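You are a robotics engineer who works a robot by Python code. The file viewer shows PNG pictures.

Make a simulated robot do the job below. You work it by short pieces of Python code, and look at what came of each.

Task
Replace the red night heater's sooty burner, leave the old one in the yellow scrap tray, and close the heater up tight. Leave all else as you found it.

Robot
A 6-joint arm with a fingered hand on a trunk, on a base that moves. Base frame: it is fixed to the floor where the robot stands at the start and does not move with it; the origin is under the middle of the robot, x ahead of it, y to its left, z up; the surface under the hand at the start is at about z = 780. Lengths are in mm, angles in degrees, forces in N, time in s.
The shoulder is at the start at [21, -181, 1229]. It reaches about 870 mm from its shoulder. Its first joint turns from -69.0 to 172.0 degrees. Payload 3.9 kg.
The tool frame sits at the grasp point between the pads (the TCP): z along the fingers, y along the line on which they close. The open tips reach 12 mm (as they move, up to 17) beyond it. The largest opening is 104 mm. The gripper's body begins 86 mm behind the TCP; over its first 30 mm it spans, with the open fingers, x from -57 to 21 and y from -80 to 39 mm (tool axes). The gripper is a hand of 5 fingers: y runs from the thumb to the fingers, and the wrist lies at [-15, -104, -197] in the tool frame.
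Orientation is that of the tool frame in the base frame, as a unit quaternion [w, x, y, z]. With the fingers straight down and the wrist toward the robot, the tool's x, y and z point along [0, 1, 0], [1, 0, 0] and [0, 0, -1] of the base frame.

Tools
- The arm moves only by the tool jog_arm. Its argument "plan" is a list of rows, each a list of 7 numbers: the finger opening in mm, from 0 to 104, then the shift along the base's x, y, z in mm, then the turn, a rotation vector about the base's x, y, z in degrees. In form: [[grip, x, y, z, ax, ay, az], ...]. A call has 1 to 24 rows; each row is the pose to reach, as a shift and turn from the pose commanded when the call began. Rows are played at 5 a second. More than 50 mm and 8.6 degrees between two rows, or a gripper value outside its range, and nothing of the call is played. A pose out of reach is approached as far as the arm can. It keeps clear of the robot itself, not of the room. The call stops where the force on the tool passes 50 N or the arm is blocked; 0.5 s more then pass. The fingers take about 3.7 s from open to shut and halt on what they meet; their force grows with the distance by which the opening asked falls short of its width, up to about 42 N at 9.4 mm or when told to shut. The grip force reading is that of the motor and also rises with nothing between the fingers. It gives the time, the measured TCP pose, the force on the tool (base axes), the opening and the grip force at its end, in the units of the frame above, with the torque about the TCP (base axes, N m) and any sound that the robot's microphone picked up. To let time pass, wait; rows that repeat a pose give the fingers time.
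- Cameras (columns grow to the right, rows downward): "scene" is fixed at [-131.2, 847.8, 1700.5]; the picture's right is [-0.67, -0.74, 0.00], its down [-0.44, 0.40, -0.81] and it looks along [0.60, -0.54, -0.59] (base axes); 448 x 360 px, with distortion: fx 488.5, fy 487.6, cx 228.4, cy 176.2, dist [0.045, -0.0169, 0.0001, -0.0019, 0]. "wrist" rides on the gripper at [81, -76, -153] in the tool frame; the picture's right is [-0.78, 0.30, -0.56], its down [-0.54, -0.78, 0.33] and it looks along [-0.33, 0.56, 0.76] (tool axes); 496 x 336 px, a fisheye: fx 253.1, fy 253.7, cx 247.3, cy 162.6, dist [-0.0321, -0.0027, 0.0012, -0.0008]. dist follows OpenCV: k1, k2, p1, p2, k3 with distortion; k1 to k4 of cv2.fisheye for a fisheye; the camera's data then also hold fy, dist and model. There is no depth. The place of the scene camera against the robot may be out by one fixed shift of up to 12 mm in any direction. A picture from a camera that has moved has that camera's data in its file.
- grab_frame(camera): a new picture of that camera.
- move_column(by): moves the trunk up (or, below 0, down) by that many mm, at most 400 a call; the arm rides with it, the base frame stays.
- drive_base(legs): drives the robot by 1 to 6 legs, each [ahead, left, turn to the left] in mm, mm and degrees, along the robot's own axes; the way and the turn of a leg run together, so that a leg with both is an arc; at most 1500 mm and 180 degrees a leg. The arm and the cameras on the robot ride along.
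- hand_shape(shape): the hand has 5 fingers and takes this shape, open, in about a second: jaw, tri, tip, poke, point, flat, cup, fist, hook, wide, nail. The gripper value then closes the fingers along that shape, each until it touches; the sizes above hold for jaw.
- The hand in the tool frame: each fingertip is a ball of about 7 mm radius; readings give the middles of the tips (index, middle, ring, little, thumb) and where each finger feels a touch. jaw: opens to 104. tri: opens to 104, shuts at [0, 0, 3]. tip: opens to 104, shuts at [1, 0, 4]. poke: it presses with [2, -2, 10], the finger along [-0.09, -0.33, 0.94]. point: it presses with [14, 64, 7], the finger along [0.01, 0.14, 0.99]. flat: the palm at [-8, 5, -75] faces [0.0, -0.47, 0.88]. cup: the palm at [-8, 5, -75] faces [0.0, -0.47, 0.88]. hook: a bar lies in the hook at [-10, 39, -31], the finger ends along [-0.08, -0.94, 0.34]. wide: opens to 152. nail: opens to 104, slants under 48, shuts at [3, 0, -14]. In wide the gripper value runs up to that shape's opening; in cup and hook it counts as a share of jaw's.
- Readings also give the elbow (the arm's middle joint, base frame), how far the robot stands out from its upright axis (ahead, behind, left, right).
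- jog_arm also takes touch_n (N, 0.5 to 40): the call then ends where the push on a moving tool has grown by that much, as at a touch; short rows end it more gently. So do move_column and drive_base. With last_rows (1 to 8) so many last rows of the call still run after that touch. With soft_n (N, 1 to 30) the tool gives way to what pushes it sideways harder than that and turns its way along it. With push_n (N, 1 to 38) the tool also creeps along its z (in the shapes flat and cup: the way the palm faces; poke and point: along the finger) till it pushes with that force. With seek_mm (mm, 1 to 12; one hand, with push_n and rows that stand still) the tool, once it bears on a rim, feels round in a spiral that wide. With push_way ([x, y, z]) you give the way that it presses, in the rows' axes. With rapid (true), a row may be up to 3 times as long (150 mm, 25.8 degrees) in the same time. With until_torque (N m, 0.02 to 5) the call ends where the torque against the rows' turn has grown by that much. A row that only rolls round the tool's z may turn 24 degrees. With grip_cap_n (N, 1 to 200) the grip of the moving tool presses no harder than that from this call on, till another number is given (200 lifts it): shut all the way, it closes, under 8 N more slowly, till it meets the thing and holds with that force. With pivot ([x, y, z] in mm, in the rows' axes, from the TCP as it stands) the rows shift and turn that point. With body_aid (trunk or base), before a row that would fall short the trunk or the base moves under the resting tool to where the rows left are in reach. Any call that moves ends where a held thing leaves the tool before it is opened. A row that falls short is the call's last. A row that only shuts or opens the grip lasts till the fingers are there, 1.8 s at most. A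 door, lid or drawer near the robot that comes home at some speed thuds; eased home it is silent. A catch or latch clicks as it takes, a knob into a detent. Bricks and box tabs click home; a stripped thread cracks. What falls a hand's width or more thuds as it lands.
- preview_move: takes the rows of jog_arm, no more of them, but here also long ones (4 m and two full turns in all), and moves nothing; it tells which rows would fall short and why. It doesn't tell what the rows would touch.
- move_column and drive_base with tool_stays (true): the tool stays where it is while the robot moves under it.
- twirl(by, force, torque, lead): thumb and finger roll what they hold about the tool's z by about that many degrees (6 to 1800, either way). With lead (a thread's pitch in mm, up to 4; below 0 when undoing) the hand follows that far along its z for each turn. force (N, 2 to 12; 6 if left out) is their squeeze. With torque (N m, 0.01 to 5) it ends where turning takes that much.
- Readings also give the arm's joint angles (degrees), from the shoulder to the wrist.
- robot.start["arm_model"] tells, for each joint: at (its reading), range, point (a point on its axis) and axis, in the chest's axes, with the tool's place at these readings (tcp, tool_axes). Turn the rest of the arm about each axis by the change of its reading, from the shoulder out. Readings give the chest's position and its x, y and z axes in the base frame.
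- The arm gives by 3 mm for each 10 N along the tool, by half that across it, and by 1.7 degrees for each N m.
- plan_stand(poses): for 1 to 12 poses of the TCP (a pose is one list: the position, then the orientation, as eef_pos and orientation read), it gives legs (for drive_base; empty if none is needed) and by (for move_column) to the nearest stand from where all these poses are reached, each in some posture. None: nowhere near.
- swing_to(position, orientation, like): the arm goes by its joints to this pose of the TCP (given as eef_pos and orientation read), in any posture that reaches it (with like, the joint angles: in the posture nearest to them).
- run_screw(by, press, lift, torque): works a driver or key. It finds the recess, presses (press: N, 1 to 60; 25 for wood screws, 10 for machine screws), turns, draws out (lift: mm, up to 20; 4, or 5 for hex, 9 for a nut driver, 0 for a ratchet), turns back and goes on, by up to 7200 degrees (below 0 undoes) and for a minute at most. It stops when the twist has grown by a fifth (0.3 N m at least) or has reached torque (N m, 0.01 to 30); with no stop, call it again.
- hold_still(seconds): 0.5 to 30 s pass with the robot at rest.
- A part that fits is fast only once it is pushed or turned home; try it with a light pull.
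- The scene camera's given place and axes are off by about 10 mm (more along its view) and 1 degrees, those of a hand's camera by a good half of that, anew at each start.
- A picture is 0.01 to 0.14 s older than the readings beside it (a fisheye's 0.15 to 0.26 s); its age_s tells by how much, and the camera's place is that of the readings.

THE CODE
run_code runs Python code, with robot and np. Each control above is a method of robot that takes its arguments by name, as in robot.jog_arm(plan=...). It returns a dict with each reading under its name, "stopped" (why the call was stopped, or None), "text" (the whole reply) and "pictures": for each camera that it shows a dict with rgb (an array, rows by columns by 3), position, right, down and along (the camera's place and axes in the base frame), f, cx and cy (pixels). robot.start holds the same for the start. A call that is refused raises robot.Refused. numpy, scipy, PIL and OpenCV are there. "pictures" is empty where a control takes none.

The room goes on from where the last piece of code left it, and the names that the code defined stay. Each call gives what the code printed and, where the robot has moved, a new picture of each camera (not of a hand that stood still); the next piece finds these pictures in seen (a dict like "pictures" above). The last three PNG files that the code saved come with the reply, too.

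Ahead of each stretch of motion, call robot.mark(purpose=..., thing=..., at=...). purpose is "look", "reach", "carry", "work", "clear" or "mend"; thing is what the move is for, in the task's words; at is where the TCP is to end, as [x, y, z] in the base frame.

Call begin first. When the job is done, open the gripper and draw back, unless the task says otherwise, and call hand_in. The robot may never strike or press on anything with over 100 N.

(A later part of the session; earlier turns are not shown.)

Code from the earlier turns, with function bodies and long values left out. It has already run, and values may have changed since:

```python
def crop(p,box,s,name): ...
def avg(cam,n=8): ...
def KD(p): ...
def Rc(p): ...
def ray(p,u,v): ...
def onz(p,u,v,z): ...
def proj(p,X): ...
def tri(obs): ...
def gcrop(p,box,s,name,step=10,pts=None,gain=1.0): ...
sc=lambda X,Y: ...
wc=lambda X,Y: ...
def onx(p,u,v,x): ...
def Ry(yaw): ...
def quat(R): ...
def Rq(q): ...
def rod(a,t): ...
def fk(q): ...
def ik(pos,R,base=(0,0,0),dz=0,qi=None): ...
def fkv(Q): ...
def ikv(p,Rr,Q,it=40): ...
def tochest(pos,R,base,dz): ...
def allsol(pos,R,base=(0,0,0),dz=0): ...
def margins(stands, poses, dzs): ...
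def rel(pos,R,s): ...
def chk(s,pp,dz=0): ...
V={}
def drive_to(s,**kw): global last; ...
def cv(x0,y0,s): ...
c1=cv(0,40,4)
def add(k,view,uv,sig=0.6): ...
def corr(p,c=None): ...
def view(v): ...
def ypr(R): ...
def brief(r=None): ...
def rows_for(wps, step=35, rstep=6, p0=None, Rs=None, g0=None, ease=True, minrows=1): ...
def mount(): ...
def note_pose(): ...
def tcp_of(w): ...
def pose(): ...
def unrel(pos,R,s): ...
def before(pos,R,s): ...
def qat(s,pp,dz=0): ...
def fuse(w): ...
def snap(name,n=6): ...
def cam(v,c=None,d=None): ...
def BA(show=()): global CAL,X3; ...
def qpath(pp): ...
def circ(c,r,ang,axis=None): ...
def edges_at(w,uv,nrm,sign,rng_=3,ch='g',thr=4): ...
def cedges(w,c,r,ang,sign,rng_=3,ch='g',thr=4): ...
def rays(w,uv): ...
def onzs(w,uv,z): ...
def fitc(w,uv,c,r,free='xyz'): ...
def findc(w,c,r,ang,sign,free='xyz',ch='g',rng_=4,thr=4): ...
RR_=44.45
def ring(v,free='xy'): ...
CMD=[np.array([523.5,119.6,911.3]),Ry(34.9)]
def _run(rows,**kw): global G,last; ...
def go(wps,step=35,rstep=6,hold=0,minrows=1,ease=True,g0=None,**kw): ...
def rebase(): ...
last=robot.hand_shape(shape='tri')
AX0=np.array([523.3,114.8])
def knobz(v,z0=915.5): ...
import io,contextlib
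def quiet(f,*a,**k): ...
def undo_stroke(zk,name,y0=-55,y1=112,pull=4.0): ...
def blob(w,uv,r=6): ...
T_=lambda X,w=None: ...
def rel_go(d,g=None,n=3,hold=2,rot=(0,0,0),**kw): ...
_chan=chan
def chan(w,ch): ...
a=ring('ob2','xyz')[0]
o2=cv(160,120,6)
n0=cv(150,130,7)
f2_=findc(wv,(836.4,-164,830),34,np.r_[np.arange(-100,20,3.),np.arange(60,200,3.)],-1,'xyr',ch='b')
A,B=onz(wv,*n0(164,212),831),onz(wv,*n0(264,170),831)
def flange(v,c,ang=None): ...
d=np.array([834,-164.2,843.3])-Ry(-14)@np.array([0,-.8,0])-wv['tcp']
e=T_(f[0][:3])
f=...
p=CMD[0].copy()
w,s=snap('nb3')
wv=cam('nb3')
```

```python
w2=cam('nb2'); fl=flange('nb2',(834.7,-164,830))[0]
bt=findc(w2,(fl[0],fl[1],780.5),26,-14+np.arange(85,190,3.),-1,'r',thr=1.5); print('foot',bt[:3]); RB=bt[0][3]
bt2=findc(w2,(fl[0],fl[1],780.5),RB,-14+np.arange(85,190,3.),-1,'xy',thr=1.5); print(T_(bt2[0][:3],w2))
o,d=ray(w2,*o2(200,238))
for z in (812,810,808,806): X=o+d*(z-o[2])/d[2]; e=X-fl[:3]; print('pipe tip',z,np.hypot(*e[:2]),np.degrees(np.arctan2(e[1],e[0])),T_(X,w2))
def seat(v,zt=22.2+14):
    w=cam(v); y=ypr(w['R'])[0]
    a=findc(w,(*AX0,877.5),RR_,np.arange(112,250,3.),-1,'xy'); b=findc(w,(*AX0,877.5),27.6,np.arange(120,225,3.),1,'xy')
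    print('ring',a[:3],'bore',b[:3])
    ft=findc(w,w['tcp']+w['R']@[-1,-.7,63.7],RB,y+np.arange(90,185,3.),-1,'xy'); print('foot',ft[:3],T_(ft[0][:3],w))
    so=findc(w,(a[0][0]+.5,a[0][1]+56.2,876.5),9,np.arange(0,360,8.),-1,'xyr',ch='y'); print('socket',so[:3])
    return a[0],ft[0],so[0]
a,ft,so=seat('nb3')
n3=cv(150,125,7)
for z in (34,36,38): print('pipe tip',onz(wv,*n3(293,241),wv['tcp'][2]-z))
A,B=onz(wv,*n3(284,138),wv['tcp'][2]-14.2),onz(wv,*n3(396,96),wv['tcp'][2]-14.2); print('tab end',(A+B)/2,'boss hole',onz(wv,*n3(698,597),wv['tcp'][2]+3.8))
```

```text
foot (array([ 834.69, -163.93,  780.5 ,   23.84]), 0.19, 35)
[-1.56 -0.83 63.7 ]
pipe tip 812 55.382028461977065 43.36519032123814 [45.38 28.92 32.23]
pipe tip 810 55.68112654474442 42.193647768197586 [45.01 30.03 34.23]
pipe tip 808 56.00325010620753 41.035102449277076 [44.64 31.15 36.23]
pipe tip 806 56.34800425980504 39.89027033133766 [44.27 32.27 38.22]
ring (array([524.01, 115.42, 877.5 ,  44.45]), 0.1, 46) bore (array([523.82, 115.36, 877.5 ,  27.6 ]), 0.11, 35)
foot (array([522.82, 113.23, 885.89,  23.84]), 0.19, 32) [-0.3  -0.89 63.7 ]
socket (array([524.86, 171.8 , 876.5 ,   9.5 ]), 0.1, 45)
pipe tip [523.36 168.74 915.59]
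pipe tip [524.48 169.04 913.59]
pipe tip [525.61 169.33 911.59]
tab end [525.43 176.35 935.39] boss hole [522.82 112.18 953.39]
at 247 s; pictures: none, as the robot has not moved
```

```python
_run([[0,.7,1.6,-1,0,0,0],[0,1.2,2.6,-3,0,0,0]]+[[0,1.2,2.6,-z,0,0,0] for z in (7,12,17,22,27,31,34,35.5,35.5)],touch_n=3)
w,s=snap('nb4'); wv=cam('nb4')
gcrop(w,(170,130,230,190),16,'b.png',step=5)
gcrop(s,(245,195,275,225),28,'a.png',step=5,gain=1.3)
a=findc(wv,(*AX0,877.5),RR_,np.arange(112,240,3.),-1,'xy'); print(a[:3],T_(a[0][:3]))
```

```text
time: 250.2; eef_pos: [523.4, 115.1, 914.7]; force: [-1.5, -1.8, -0.2]; wrist_torque: [0.02, 0.03, -0.02]; gripper_width: 16.9; grasp_force: 16.3; fingertips: [[8.8, 14.6, 4.4], [-9.2, 16.0, 4.3], [-24.8, -4.1, -65.5], [-37.8, -6.3, -70.5], [1.0, -18.2, 3.4]]; touch: [[6.4, 10.5, 3.3], [-8.4, 11.6, 3.8], -, -, [-1.3, -12.7, 2.6]]; joint angles: [14.7, 4.7, 0.0, 123.1, -2.0, -99.0, 10.1]; joints allow a turn about the tool's z of: [30.0, -100.0]; stopped in row 11: the force on the tool changed by as much as was asked; the commanded pose now lies on the row's line, as far along as the tool got | yaw,tilt (32.46, [-0.26, 0.01]) | stopped: stopped in row 11: the force on the tool changed by as much as was asked; the commanded pose now lies on the row's line, as far along as the tool got
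   cmd [524.32 114.93 915.49] meas [524.32 114.93 915.49]
(array([523.01, 114.05, 877.5 ,  44.45]), 0.09, 43) [-0.11 -1.45 38.  ]
at 250 s; pictures: scene, wrist, b.png, a.png
```

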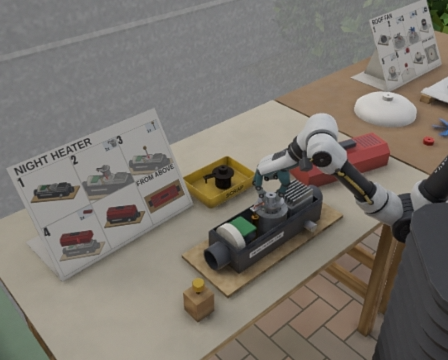

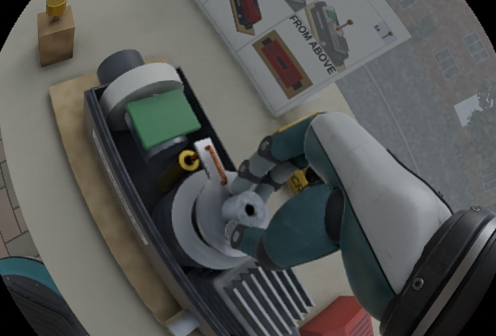

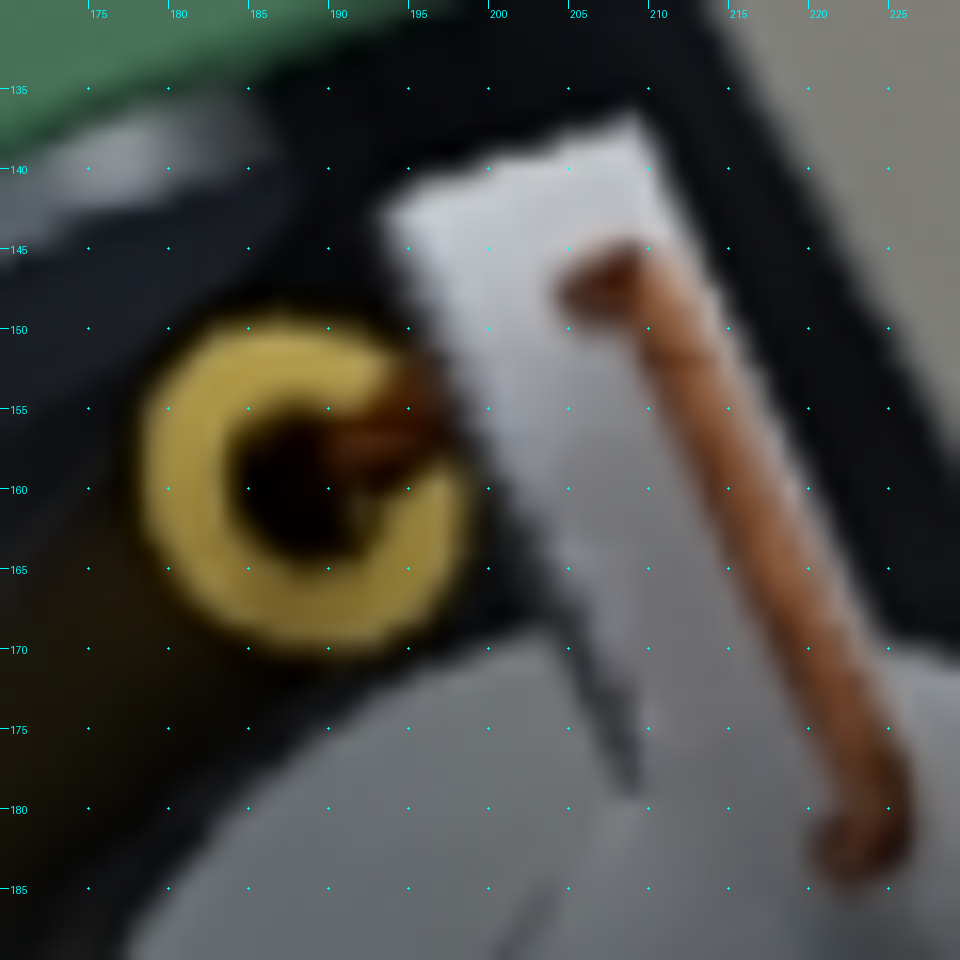

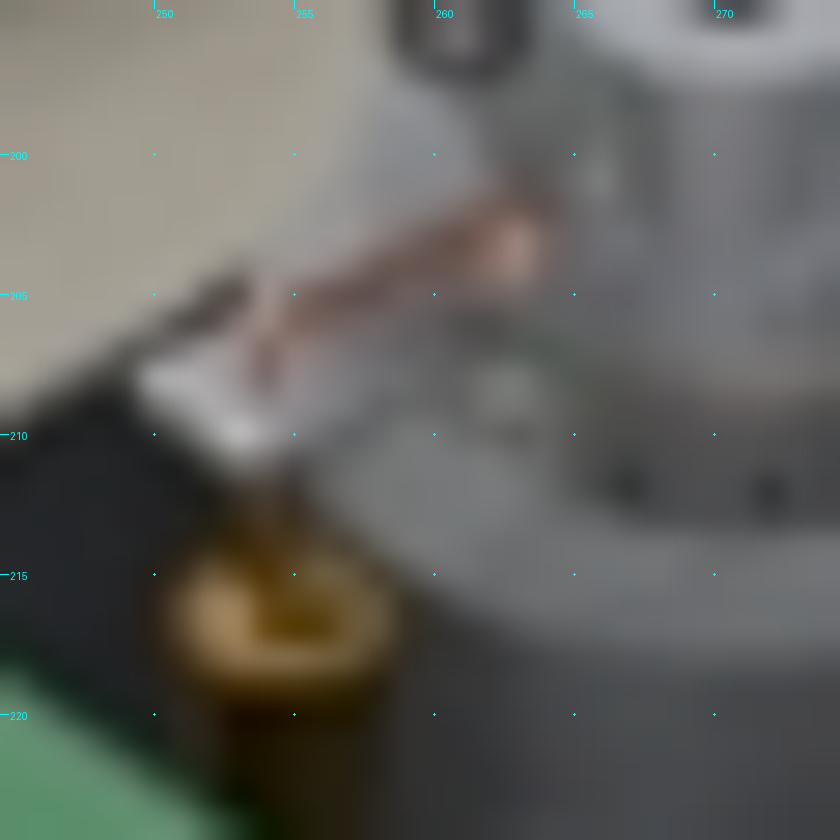

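```python
last=robot.hold_still(seconds=0.6); brief()
w,s=snap('nb5'); wv=cam('nb5')
gcrop(w,(150,125,290,275),7,'b.png')
gcrop(s,(240,175,300,230),14,'a.png',step=5,gain=1.3)
a=findc(wv,(*AX0,877.5),RR_,np.arange(112,240,3.),-1,'xy'); print(a[:3],T_(a[0][:3]))
```

```text
time: 250.8; eef_pos: [523.4, 115.1, 914.7]; force: [-0.7, -1.0, -0.8]; mean force: [-1.77, -0.93, -1.05]; wrist_torque: [0.01, 0.03, -0.01]; gripper_width: 16.9; grasp_force: 15.9; fingertips: [[8.8, 14.6, 4.4], [-9.2, 16.0, 4.3], [-24.8, -4.1, -65.5], [-37.8, -6.3, -70.5], [1.0, -18.2, 3.4]]; touch: [[7.2, 10.5, 3.4], [-9.4, 12.3, 3.9], -, -, [-0.7, -13.5, 3.0]]; joint angles: [14.7, 4.7, 0.0, 123.1, -2.0, -99.0, 10.1] | yaw,tilt (32.46, [-0.26, 0.01]) | stopped: None
(array([522.96, 114.05, 877.5 ,  44.45]), 0.08, 43) [-0.1 -1.5 38. ]
at 251 s; pictures: scene, wrist, b.png, a.png
```

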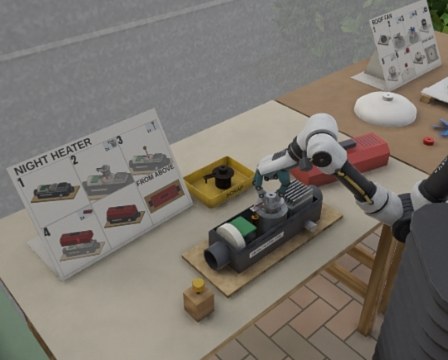

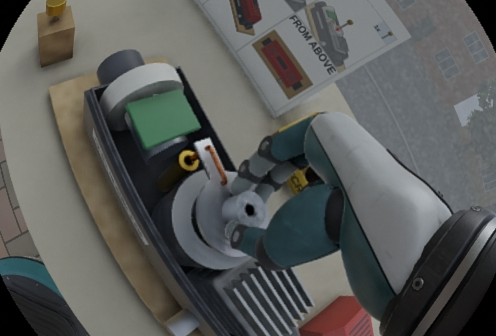

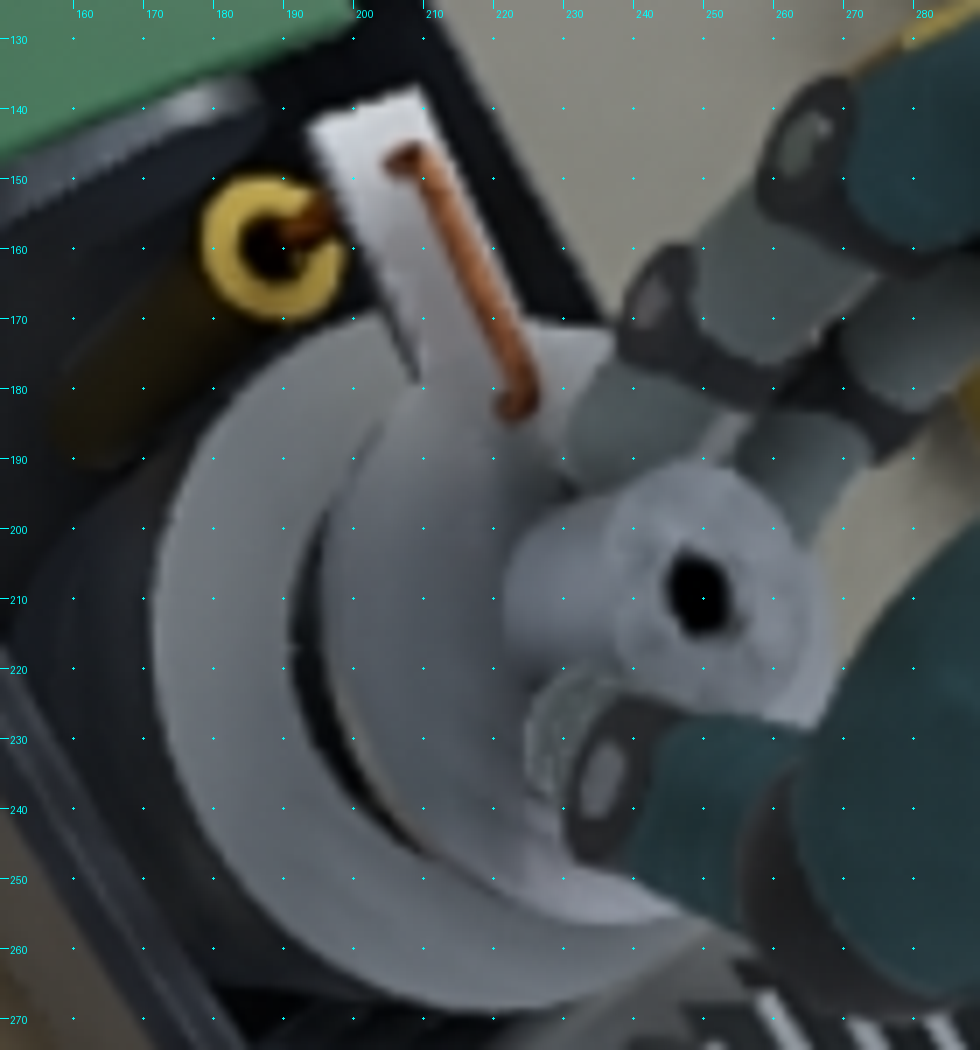

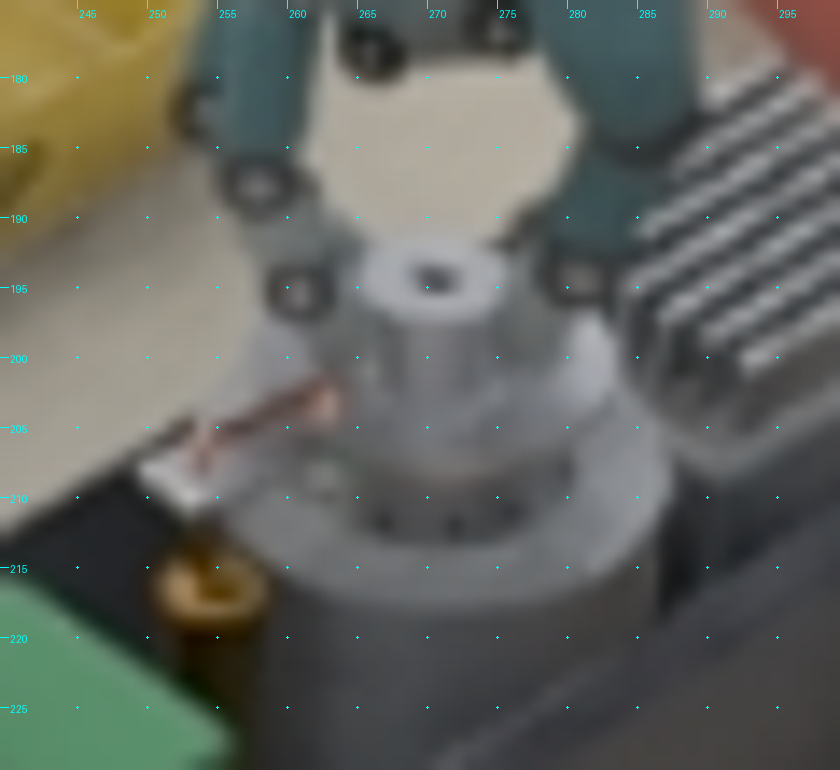

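```python
_run([[0,-1.3,-.5,0,0,0,.8],[0,-1.4,-.6,-1,0,0,1]]+[[0,-1.4,-.6,-z,0,0,1] for z in (2.5,4,6,8,10,12,14,16,18,20,22)],touch_n=5)
w,s=snap('nb6'); wv=cam('nb6')
gcrop(w,(160,120,310,280),6,'b.png')
gcrop(s,(240,180,300,230),14,'a.png',step=5,gain=1.3)
a=findc(wv,(*AX0,877.5),RR_,np.arange(112,240,3.),-1,'xy'); print(a[:3],T_(a[0][:3]))
```

```text
time: 254.1; eef_pos: [522.8, 116.5, 897.3]; force: [-1.5, 2.2, -0.3]; wrist_torque: [0.06, -0.02, -0.02]; gripper_width: 16.5; grasp_force: 16.4; fingertips: [[8.8, 14.6, 4.4], [-7.9, 16.2, 3.5], [-24.8, -4.1, -65.5], [-37.8, -6.3, -70.5], [1.0, -18.2, 3.4]]; touch: [[6.2, 9.8, 3.8], [-7.8, 12.1, 4.3], -, -, [-0.6, -13.0, 3.0]]; joint angles: [12.3, 5.0, 0.0, 122.1, -1.1, -95.4, 9.8]; joints allow a turn about the tool's z of: [30.0, -100.0]; stopped in row 13: the force on the tool changed by as much as was asked; the commanded pose now lies on the row's line, as far along as the tool got | yaw,tilt (33.69, [-0.15, 0.21]) | stopped: stopped in row 13: the force on the tool changed by as much as was asked; the commanded pose now lies on the row's line, as far along as the tool got
   cmd [523.19 115.99 897.12] meas [523.19 115.99 897.12]
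(array([523.43, 114.34, 877.5 ,  44.45]), 0.07, 43) [-1.6  -0.71 19.61]
at 254 s; pictures: scene, wrist, b.png, a.png
```

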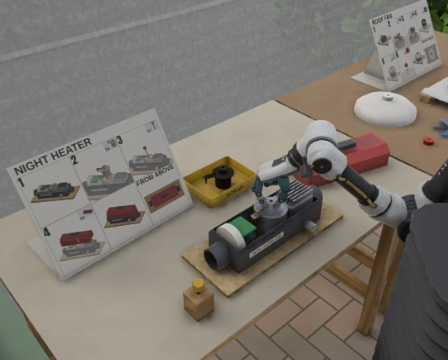

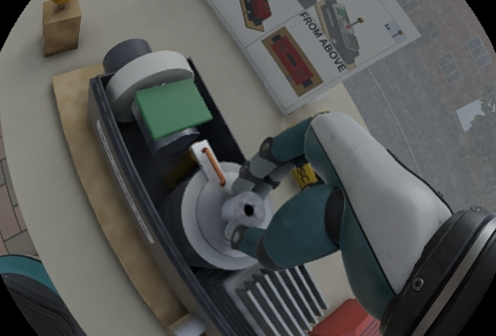

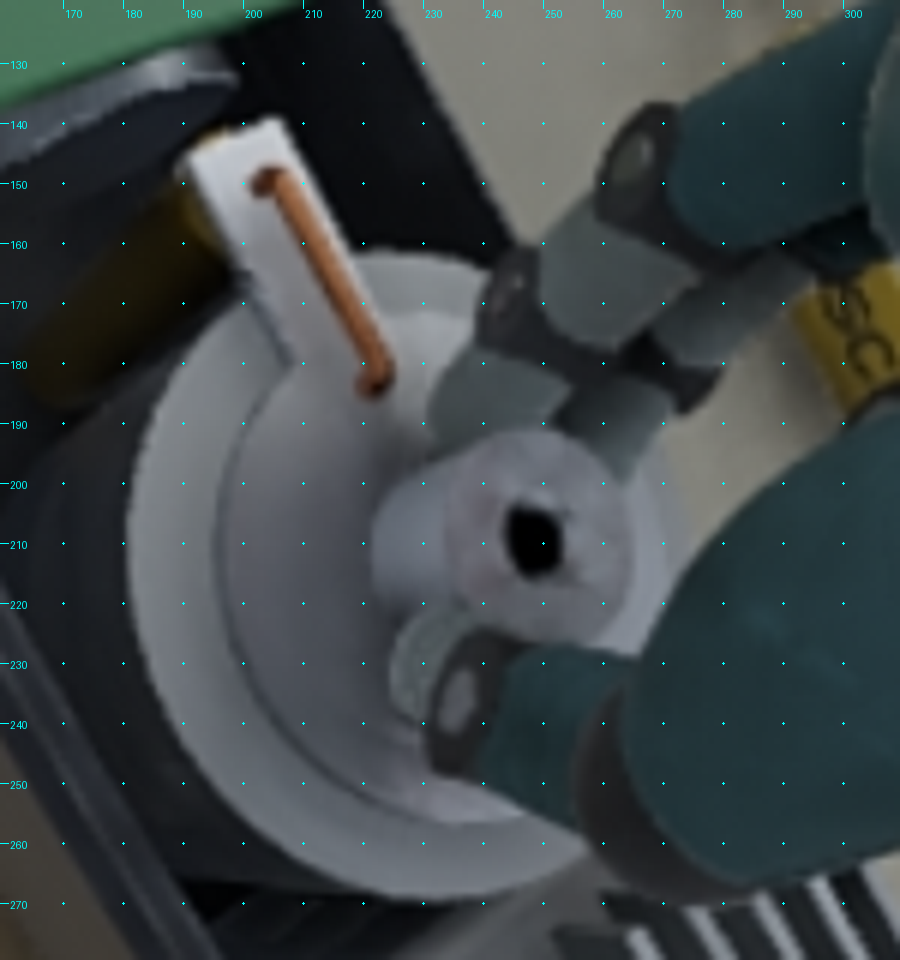

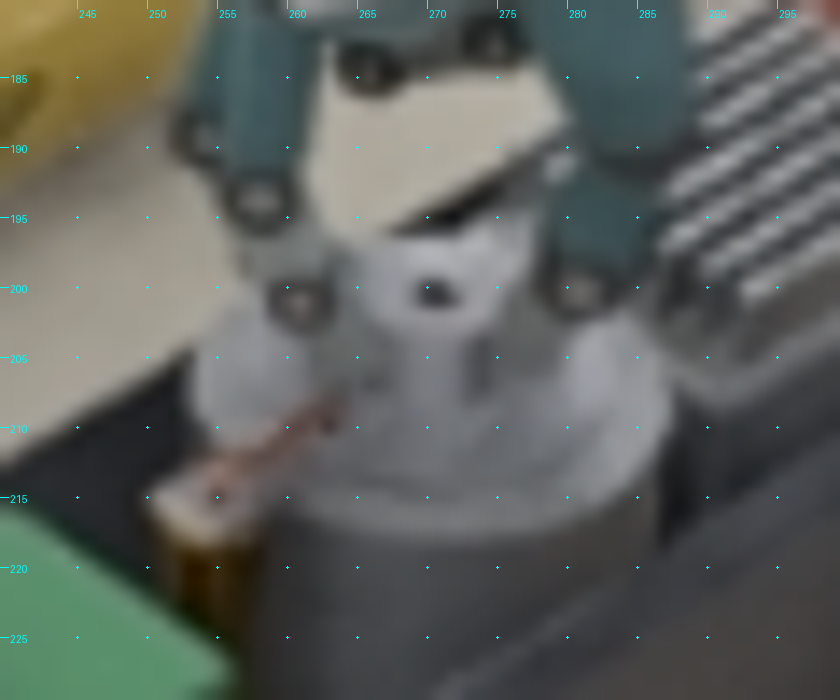

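```python
robot.mark(purpose='work',thing="new burner",at=[523,116,895])
_run([[0,-.3,.3,-z,0,0,0] for z in (1,2,3,3.5,3.5,3.5)])
w,s=snap('nb7'); wv=cam('nb7')
gcrop(w,(160,120,310,280),6,'b.png')
a=findc(wv,(*AX0,877.5),RR_,np.arange(112,240,3.),-1,'xy'); print(a[:3],T_(a[0][:3]))
print('boss hole new',blob(s,(270.6,200.5),3),'old',blob(V['ob0'][1],(270.6,200.5),3), blob(V['blk6'][1],(270.6,200.5),3))
```

```text
time: 255.4; eef_pos: [522.7, 116.5, 896.8]; force: [-1.9, 3.3, 4.7]; mean force: [-2.56, 2.78, 5.03]; wrist_torque: [0.03, -0.03, 0.05]; gripper_width: 16.6; grasp_force: 15.7; fingertips: [[8.8, 14.6, 4.4], [-7.9, 16.2, 3.5], [-24.8, -4.1, -65.5], [-37.8, -6.3, -70.5], [1.0, -18.2, 3.4]]; touch: [[6.3, 10.1, 3.8], [-6.5, 11.8, 3.6], -, -, [-1.1, -12.9, 3.1]]; joint angles: [12.1, 5.0, 0.0, 122.1, -1.1, -95.0, 9.9]; joints allow a turn about the tool's z of: [30.0, -100.0] | yaw,tilt (33.54, [-0.04, 0.41]) | stopped: None
   cmd [522.89 116.29 893.62] meas [522.36 116.62 896.61]
(array([522.77, 115.12, 877.5 ,  44.45]), 0.08, 43) [-1.6  -0.54 19.1 ]
boss hole new (array([270.66, 200.6 ]), np.float64(86.0)) old (array([270.99, 200.38]), np.float64(31.91666666666666)) (array([270.89, 200.43]), np.float64(34.75))
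at 255 s; pictures: scene, wrist, b.png
```

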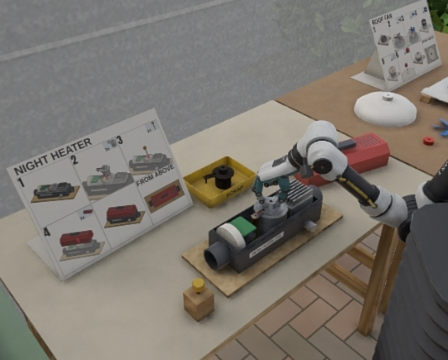

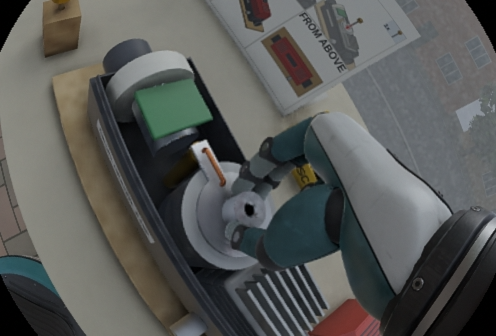

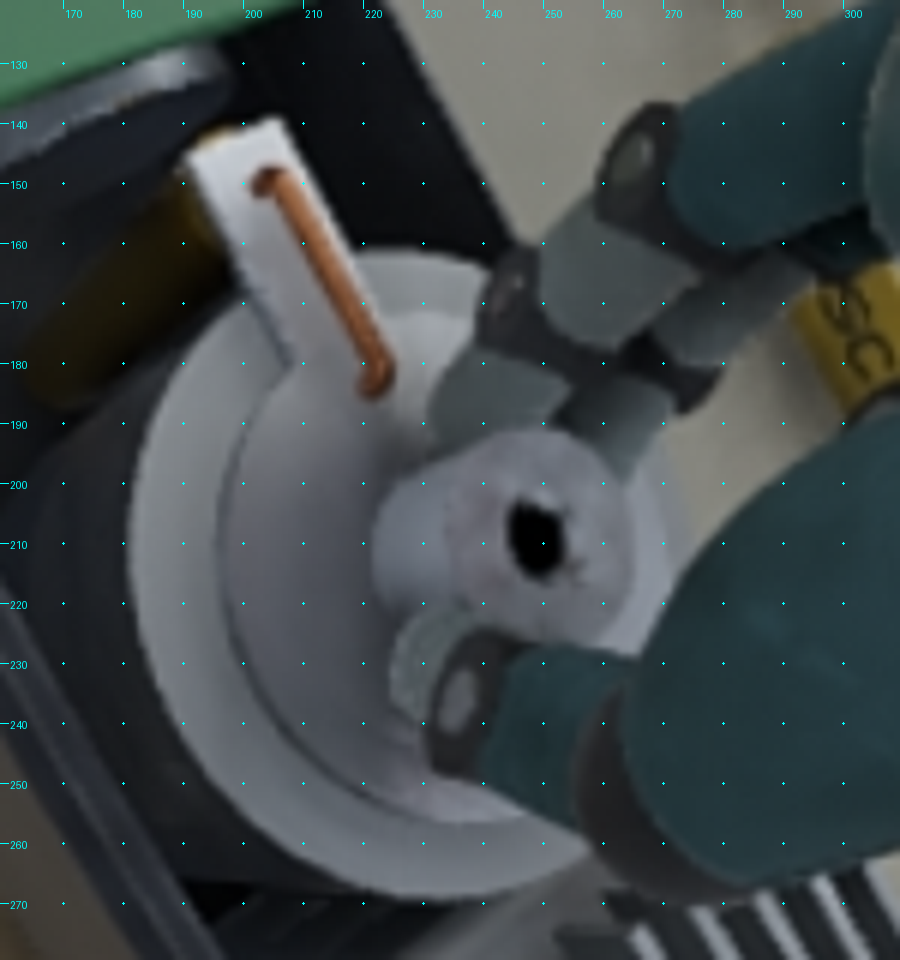

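```python
robot.mark(purpose='clear',thing="new burner",at=[523,115,945])
_run([[0,0,0,1.5,0,0,0],[0,0,0,2.5,0,0,0],[0,0,0,2.5,0,0,0]],grip_cap_n=7)
_run([[39,0,0,0,0,0,0]])
go([((523,115,948),Ry(37),42)],step=14,hold=1)
w,s=snap('nb8')
gcrop(w,(140,150,280,280),7,'b.png')
print('boss hole new',blob(s,(270.6,200.5),3))
robot.mark(purpose='reach',thing="burner's thumb screw",at=[456,416,866])
SA=(-137,124,40.2)
with contextlib.redirect_stdout(io.StringIO()): drive_to(SA)
print(last['robot x, y, heading'],last['stopped']); rebase()
go([((445,385,935),Ry(35),42),((455.5,416,915),Ry(35),42),((455.5,416,897),Ry(35),42)],step=20,hold=2)
w,s=snap('sc0'); wv=cam('sc0')
gcrop(w,(150,170,280,270),8,'a.png')
for v in ('blk6','sc0'):
    wv=cam(v); k=findc(wv,(455,416.4,873.5),12.8,35+np.arange(-110,40,3.),-1,'xy',ch='y',thr=2); print(k[:3],T_(k[0][:3]))
```

```text
time: 256.2; eef_pos: [522.8, 116.2, 897.0]; force: [-2.1, 3.2, 1.7]; wrist_torque: [0.0, -0.02, 0.05]; gripper_width: 17.8; grasp_force: 7.8; fingertips: [[8.8, 14.6, 4.4], [-8.9, 17.1, 4.8], [-24.8, -4.1, -65.5], [-37.8, -6.3, -70.5], [1.0, -18.2, 3.4]]; touch: [[7.2, 10.2, 4.7], [-8.0, 11.5, 4.1], -, -, [-1.9, -12.8, 3.3]]; joint angles: [12.2, 5.1, 0.0, 122.2, -1.0, -95.3, 9.9]; joints allow a turn about the tool's z of: [30.0, -100.0] | yaw,tilt (33.64, [-0.15, 0.21]) | stopped: None
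   cmd [522.89 116.29 896.12] meas [522.66 116.04 897.05]
time: 258.6; eef_pos: [522.5, 115.9, 897.5]; force: [0.1, -1.1, -1.0]; mean force: [-0.2, 0.53, -0.31]; wrist_torque: [-0.04, 0.03, -0.03]; gripper_width: 39.4; grasp_force: 0.1; fingertips: [[7.6, 25.9, 4.4], [-9.6, 27.1, 4.5], [-25.4, -7.4, -55.9], [-35.9, -9.4, -62.4], [0.4, -28.1, 3.4]]; joint angles: [12.3, 4.7, 0.0, 122.2, -1.4, -95.7, 9.7]; joints allow a turn about the tool's z of: [30.0, -100.0] | yaw,tilt (33.54, [-0.2, 0.11]) | stopped: None
   cmd [522.89 116.29 896.12] meas [522.99 116.1  897.48]
time: 260.0; eef_pos: [522.2, 113.5, 946.6]; force: [0.6, -0.3, 0.7]; wrist_torque: [-0.01, 0.0, -0.05]; gripper_width: 40.5; grasp_force: 0.0; fingertips: [[7.6, 26.6, 4.3], [-9.1, 27.5, 3.8], [-25.4, -7.4, -55.9], [-36.7, -7.9, -61.9], [0.4, -28.1, 3.4]]; joint angles: [18.0, 7.3, 0.0, 126.3, 2.9, -105.1, 8.4]; joints allow a turn about the tool's z of: [40.0, -90.0] | yaw,tilt (36.77, [0.1, -0.05]) | stopped: None
   cmd [523. 115. 948.] meas [522.95 113.74 946.79]
boss hole new (array([270.63, 200.56]), np.float64(112.0))
[-136.0, 124.0, 39.8] None
time: 265.7; eef_pos: [457.0, 414.3, 895.8]; force: [0.4, -0.9, -0.4]; mean force: [0.28, -0.21, -0.21]; wrist_torque: [-0.01, 0.02, 0.02]; gripper_width: 40.5; grasp_force: 0.0; fingertips: [[7.6, 26.6, 4.3], [-9.1, 27.5, 3.8], [-25.4, -7.4, -55.9], [-36.7, -7.9, -61.9], [0.4, -28.1, 3.4]]; joint angles: [40.4, -11.1, 0.0, 76.4, -14.4, -77.7, 7.1]; joints allow a turn about the tool's z of: [80.0, -90.0] | yaw,tilt (35.08, [0.0, 0.26]) | stopped: None
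   cmd [455.5 416.  897. ] meas [457.36 414.6  895.67]
(array([454.67, 414.83, 873.5 ,  12.8 ]), 0.21, 50) [-0.58 -1.94 -7.81]
(array([454.83, 414.71, 873.5 ,  12.8 ]), 0.19, 50) [ 1.52 -2.03 22.17]
at 266 s; pictures: scene, wrist, b.png, a.png
```

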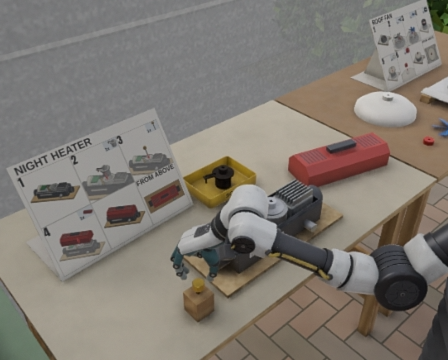

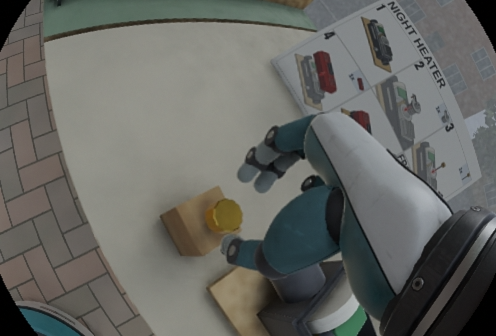

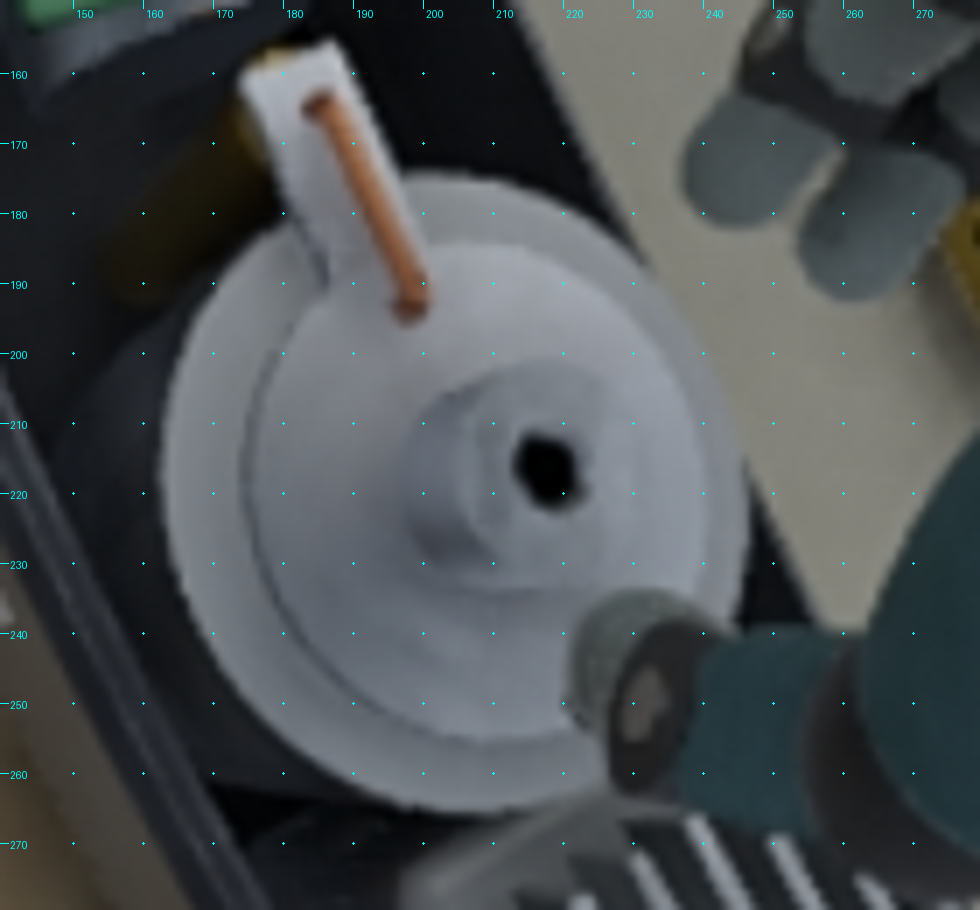

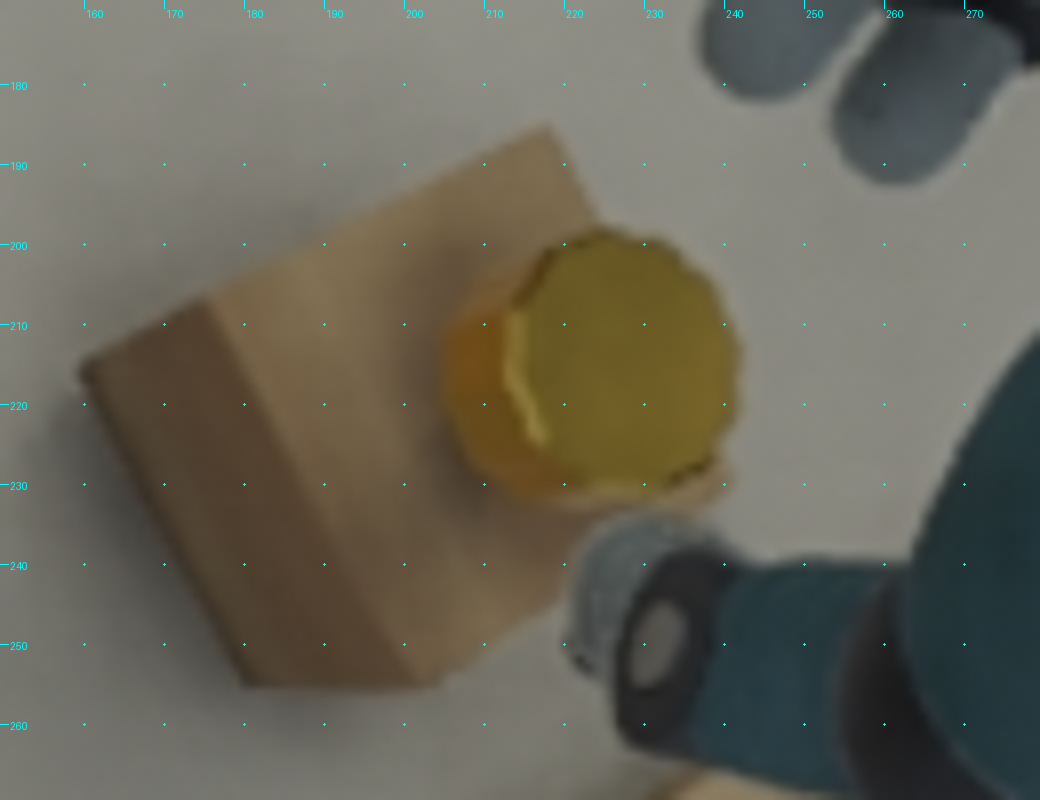

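```python
d=wv['R']@(T_(k[0][:3])-[-.7,-.8,-7]); print(d)
go([(CMD[0]+d,Ry(35),37)],step=7,hold=1)
w,s=snap('sc1'); wv=cam('sc1'); k=findc(wv,(455,415,873.5),12.8,35+np.arange(-110,40,3.),-1,'xy',ch='y',thr=2); e=T_(k[0][:3]); print(e)
if np.hypot(e[0]+.7,e[1]+.8)<2:
    _run([[0,0,0,0,0,0,0]]*3,grip_cap_n=15)
    w,s=snap('sc2')
    robot.mark(purpose='carry',thing="burner's thumb screw",at=[523,115,913])
    go([(CMD[0]+[0,0,72],Ry(35),0)],step=9)
    w,s=snap('sc3')
gcrop(w,(175,185,275,250),10,'b.png',gain=1.3,step=5)
gcrop(s,(170,240,230,325),11,'a.png',step=5,gain=1.3)
```

```text
[ -2.28   1.16 -29.17]
time: 267.3; eef_pos: [454.0, 416.1, 867.2]; force: [0.1, 0.4, -0.6]; wrist_torque: [0.0, 0.02, 0.0]; gripper_width: 38.0; grasp_force: 0.2; fingertips: [[8.1, 25.6, 4.2], [-10.1, 25.1, 4.4], [-24.9, -7.5, -54.8], [-35.8, -8.4, -62.1], [0.1, -26.4, 2.7]]; joint angles: [38.3, -11.2, 0.0, 73.9, -14.9, -73.3, 7.9]; joints allow a turn about the tool's z of: [80.0, -80.0] | yaw,tilt (35.08, [0.0, 0.26]) | stopped: None
   cmd [453.22 417.16 867.83] meas [454.16 417.13 867.22]
[-1.28 -1.66 -6.29]
time: 269.4; eef_pos: [453.8, 416.0, 867.1]; force: [0.0, 0.3, -0.1]; mean force: [0.27, 0.24, 0.03]; wrist_torque: [-0.01, 0.0, 0.0]; gripper_width: 20.5; grasp_force: 13.0; fingertips: [[8.7, 13.7, 3.9], [-8.6, 17.0, 2.5], [-25.3, -7.0, -62.7], [-35.8, -7.3, -68.5], [-0.6, -19.5, 3.0]]; touch: [[5.9, 9.5, 4.4], [-6.9, 13.1, 3.4], -, -, [0.0, -14.1, 2.3]]; joint angles: [38.3, -11.2, 0.0, 73.9, -14.9, -73.3, 7.9]; joints allow a turn about the tool's z of: [80.0, -80.0] | yaw,tilt (35.08, [0.0, 0.26]) | stopped: None
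   cmd [453.22 417.16 867.83] meas [453.93 417.05 867.1 ]
time: 272.1; eef_pos: [454.0, 417.1, 939.4]; force: [-0.2, -0.7, -1.3]; wrist_torque: [-0.01, 0.04, -0.03]; gripper_width: 19.2; grasp_force: 15.1; fingertips: [[9.0, 13.9, 3.8], [-7.4, 17.0, 4.5], [-25.4, -4.3, -67.0], [-36.4, -5.3, -71.1], [0.3, -18.4, 2.8]]; touch: [[6.7, 10.0, 3.7], [-6.2, 12.6, 4.4], -, -, [-0.4, -12.9, 2.8]]; joint angles: [43.5, -12.0, 0.0, 79.4, -15.0, -83.7, 6.3]; joints allow a turn about the tool's z of: [90.0, -90.0] | yaw,tilt (35.08, [0.0, 0.26]) | stopped: None
   cmd [453.22 417.16 939.83] meas [454.57 416.89 939.25]
at 272 s; pictures: scene, wrist, b.png, a.png
```

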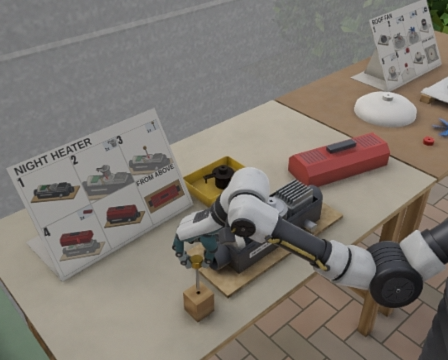

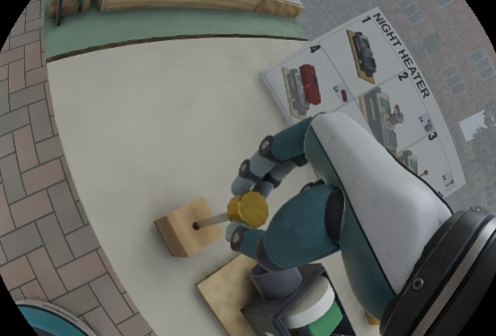

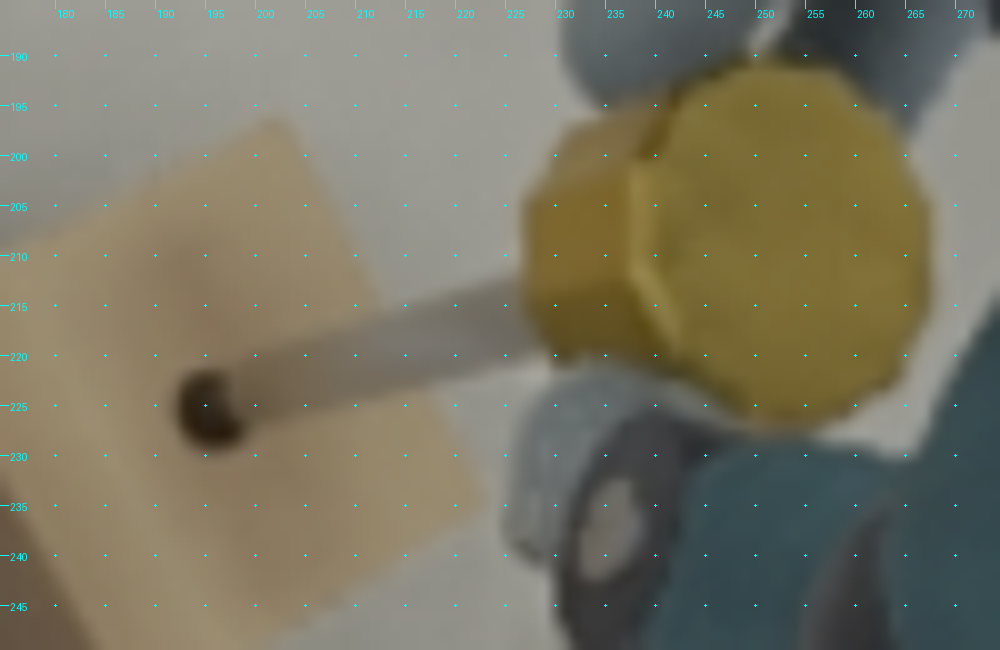

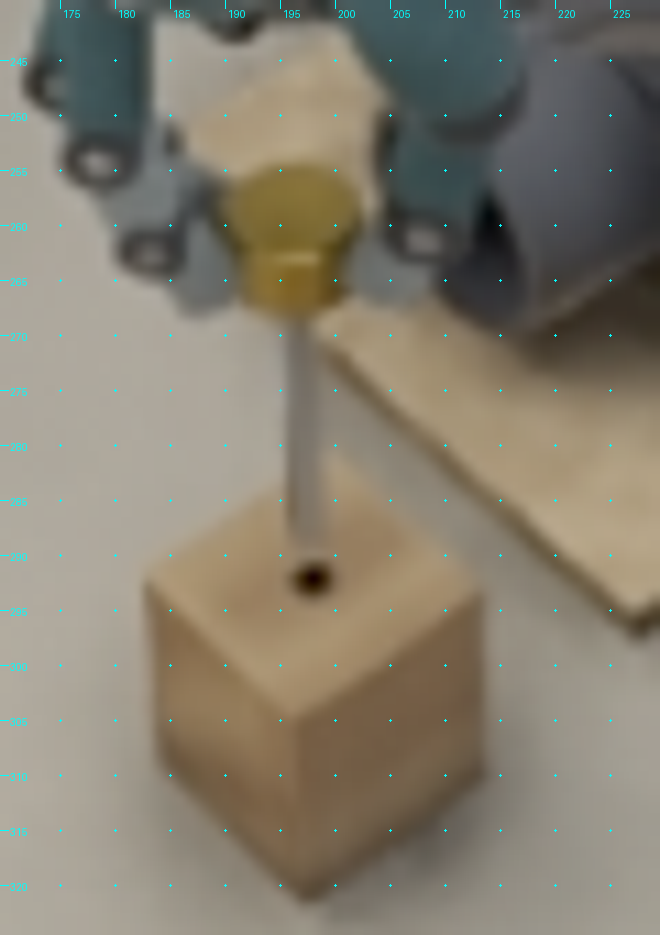

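```python
wv=cam('sc3'); TIPT=T_(onz(wv,200.3,223.5,wv['tcp'][2]-87)); print(TIPT)
tp=np.array([523,115,899.5+12])-Ry(35)@TIPT
go([((462,385,975),Ry(35),0),((490,270,1005),Ry(35),0),((520,135,1008),Ry(35),0),(tp-[1,1,0],Ry(35),0)],step=22,hold=3)
w,s=snap('in0'); wv=cam('in0')
gcrop(w,(175,205,225,245),20,'b.png',gain=1.2,step=5)
gcrop(s,(256,182,286,212),26,'a.png',step=5,gain=1.2)
a=findc(wv,(*AX0,877.5),RR_,np.r_[np.arange(112,250,3.),np.arange(20,70,3.)],0,'xy'); print(a[:3],T_(a[0][:3]))
```

```text
[-1.62  0.12 87.  ]
time: 276.8; eef_pos: [523.0, 115.3, 997.9]; force: [0.3, -0.2, -1.1]; mean force: [0.19, 0.44, -1.31]; wrist_torque: [0.03, 0.05, 0.0]; gripper_width: 20.3; grasp_force: 15.0; fingertips: [[9.0, 13.9, 3.8], [-8.8, 17.2, 3.5], [-25.4, -4.3, -67.0], [-36.4, -5.3, -71.1], [0.3, -18.4, 2.8]]; touch: [[6.0, 9.8, 3.1], [-7.2, 13.1, 3.4], -, -, [0.1, -13.4, 3.8]]; joint angles: [22.1, 49.2, 0.0, 111.3, 43.4, -87.9, 19.8]; joints allow a turn about the tool's z of: [70.0, -80.0] | yaw,tilt (35.08, [0.0, 0.26]) | stopped: None
   cmd [520.98 115.26 998.5 ] meas [522.42 116.06 997.75]
(array([522.98, 115.19, 877.5 ,  44.45]), 0.12, 63) [ -1.25  -0.18 120.24]
at 277 s; pictures: scene, wrist, b.png, a.png
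```

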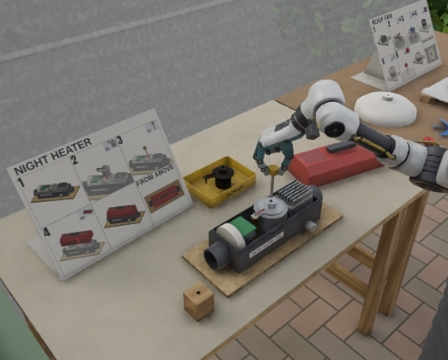

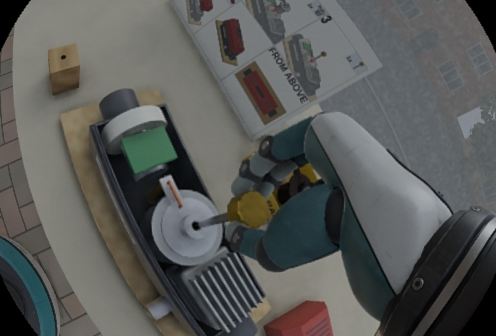

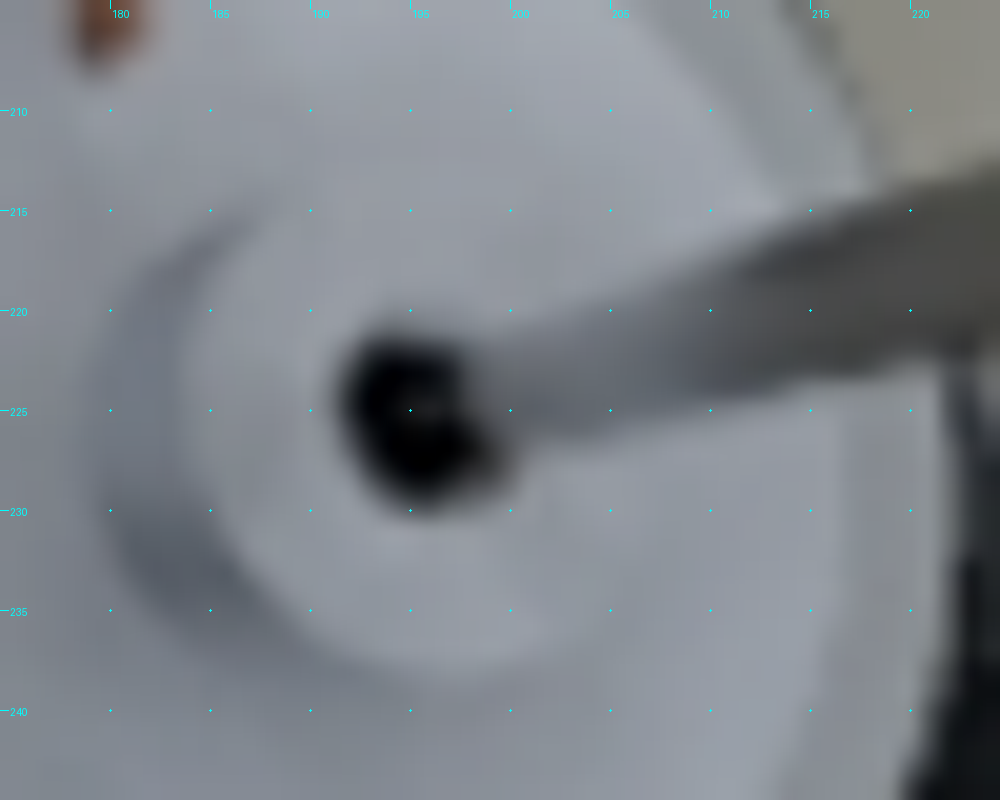

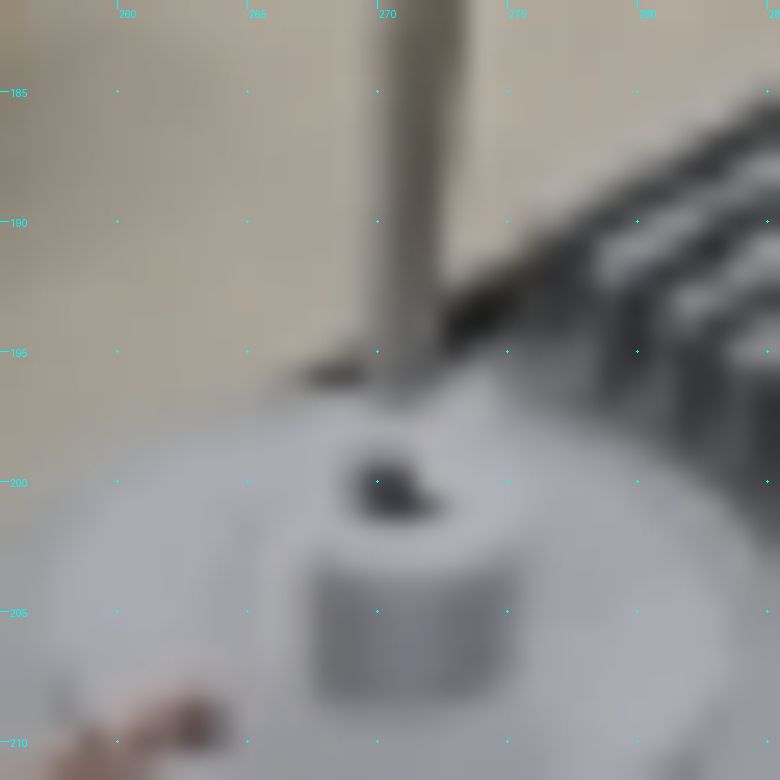

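```python
_run([[0,-.9,-.4,-z,0,0,0] for z in (2,5,8,10,12,14,16,19,22,25)],touch_n=2.5)
w,s=snap('in1'); wv=cam('in1')
gcrop(w,(175,195,275,245),10,'b.png',gain=1.2,step=5)
gcrop(s,(256,172,286,212),22,'a.png',step=5,gain=1.2)
a=findc(wv,(*AX0,877.5),RR_,np.r_[np.arange(112,250,3.),np.arange(20,70,3.)],0,'xy'); print(a[:3],T_(a[0][:3]))
```

```text
time: 279.4; eef_pos: [520.9, 113.8, 972.7]; force: [0.2, 0.0, -0.6]; wrist_torque: [-0.02, 0.0, -0.01]; gripper_width: 20.3; grasp_force: 15.0; fingertips: [[9.0, 13.9, 3.8], [-8.8, 17.2, 3.5], [-25.4, -4.3, -67.0], [-36.4, -5.3, -71.1], [0.3, -18.4, 2.8]]; touch: [[6.5, 10.0, 4.1], [-6.8, 13.2, 3.0], -, -, [0.6, -13.5, 3.0]]; joint angles: [18.7, 48.5, 0.0, 110.7, 41.8, -84.5, 19.5]; joints allow a turn about the tool's z of: [80.0, -80.0] | yaw,tilt (35.08, [0.0, 0.26]) | stopped: None
   cmd [520.08 114.86 973.5 ] meas [521.04 114.89 973.48]
(array([522.81, 114.58, 877.5 ,  44.45]), 0.13, 63) [-1.4   1.08 95.98]
at 279 s; pictures: scene, wrist, b.png, a.png
```

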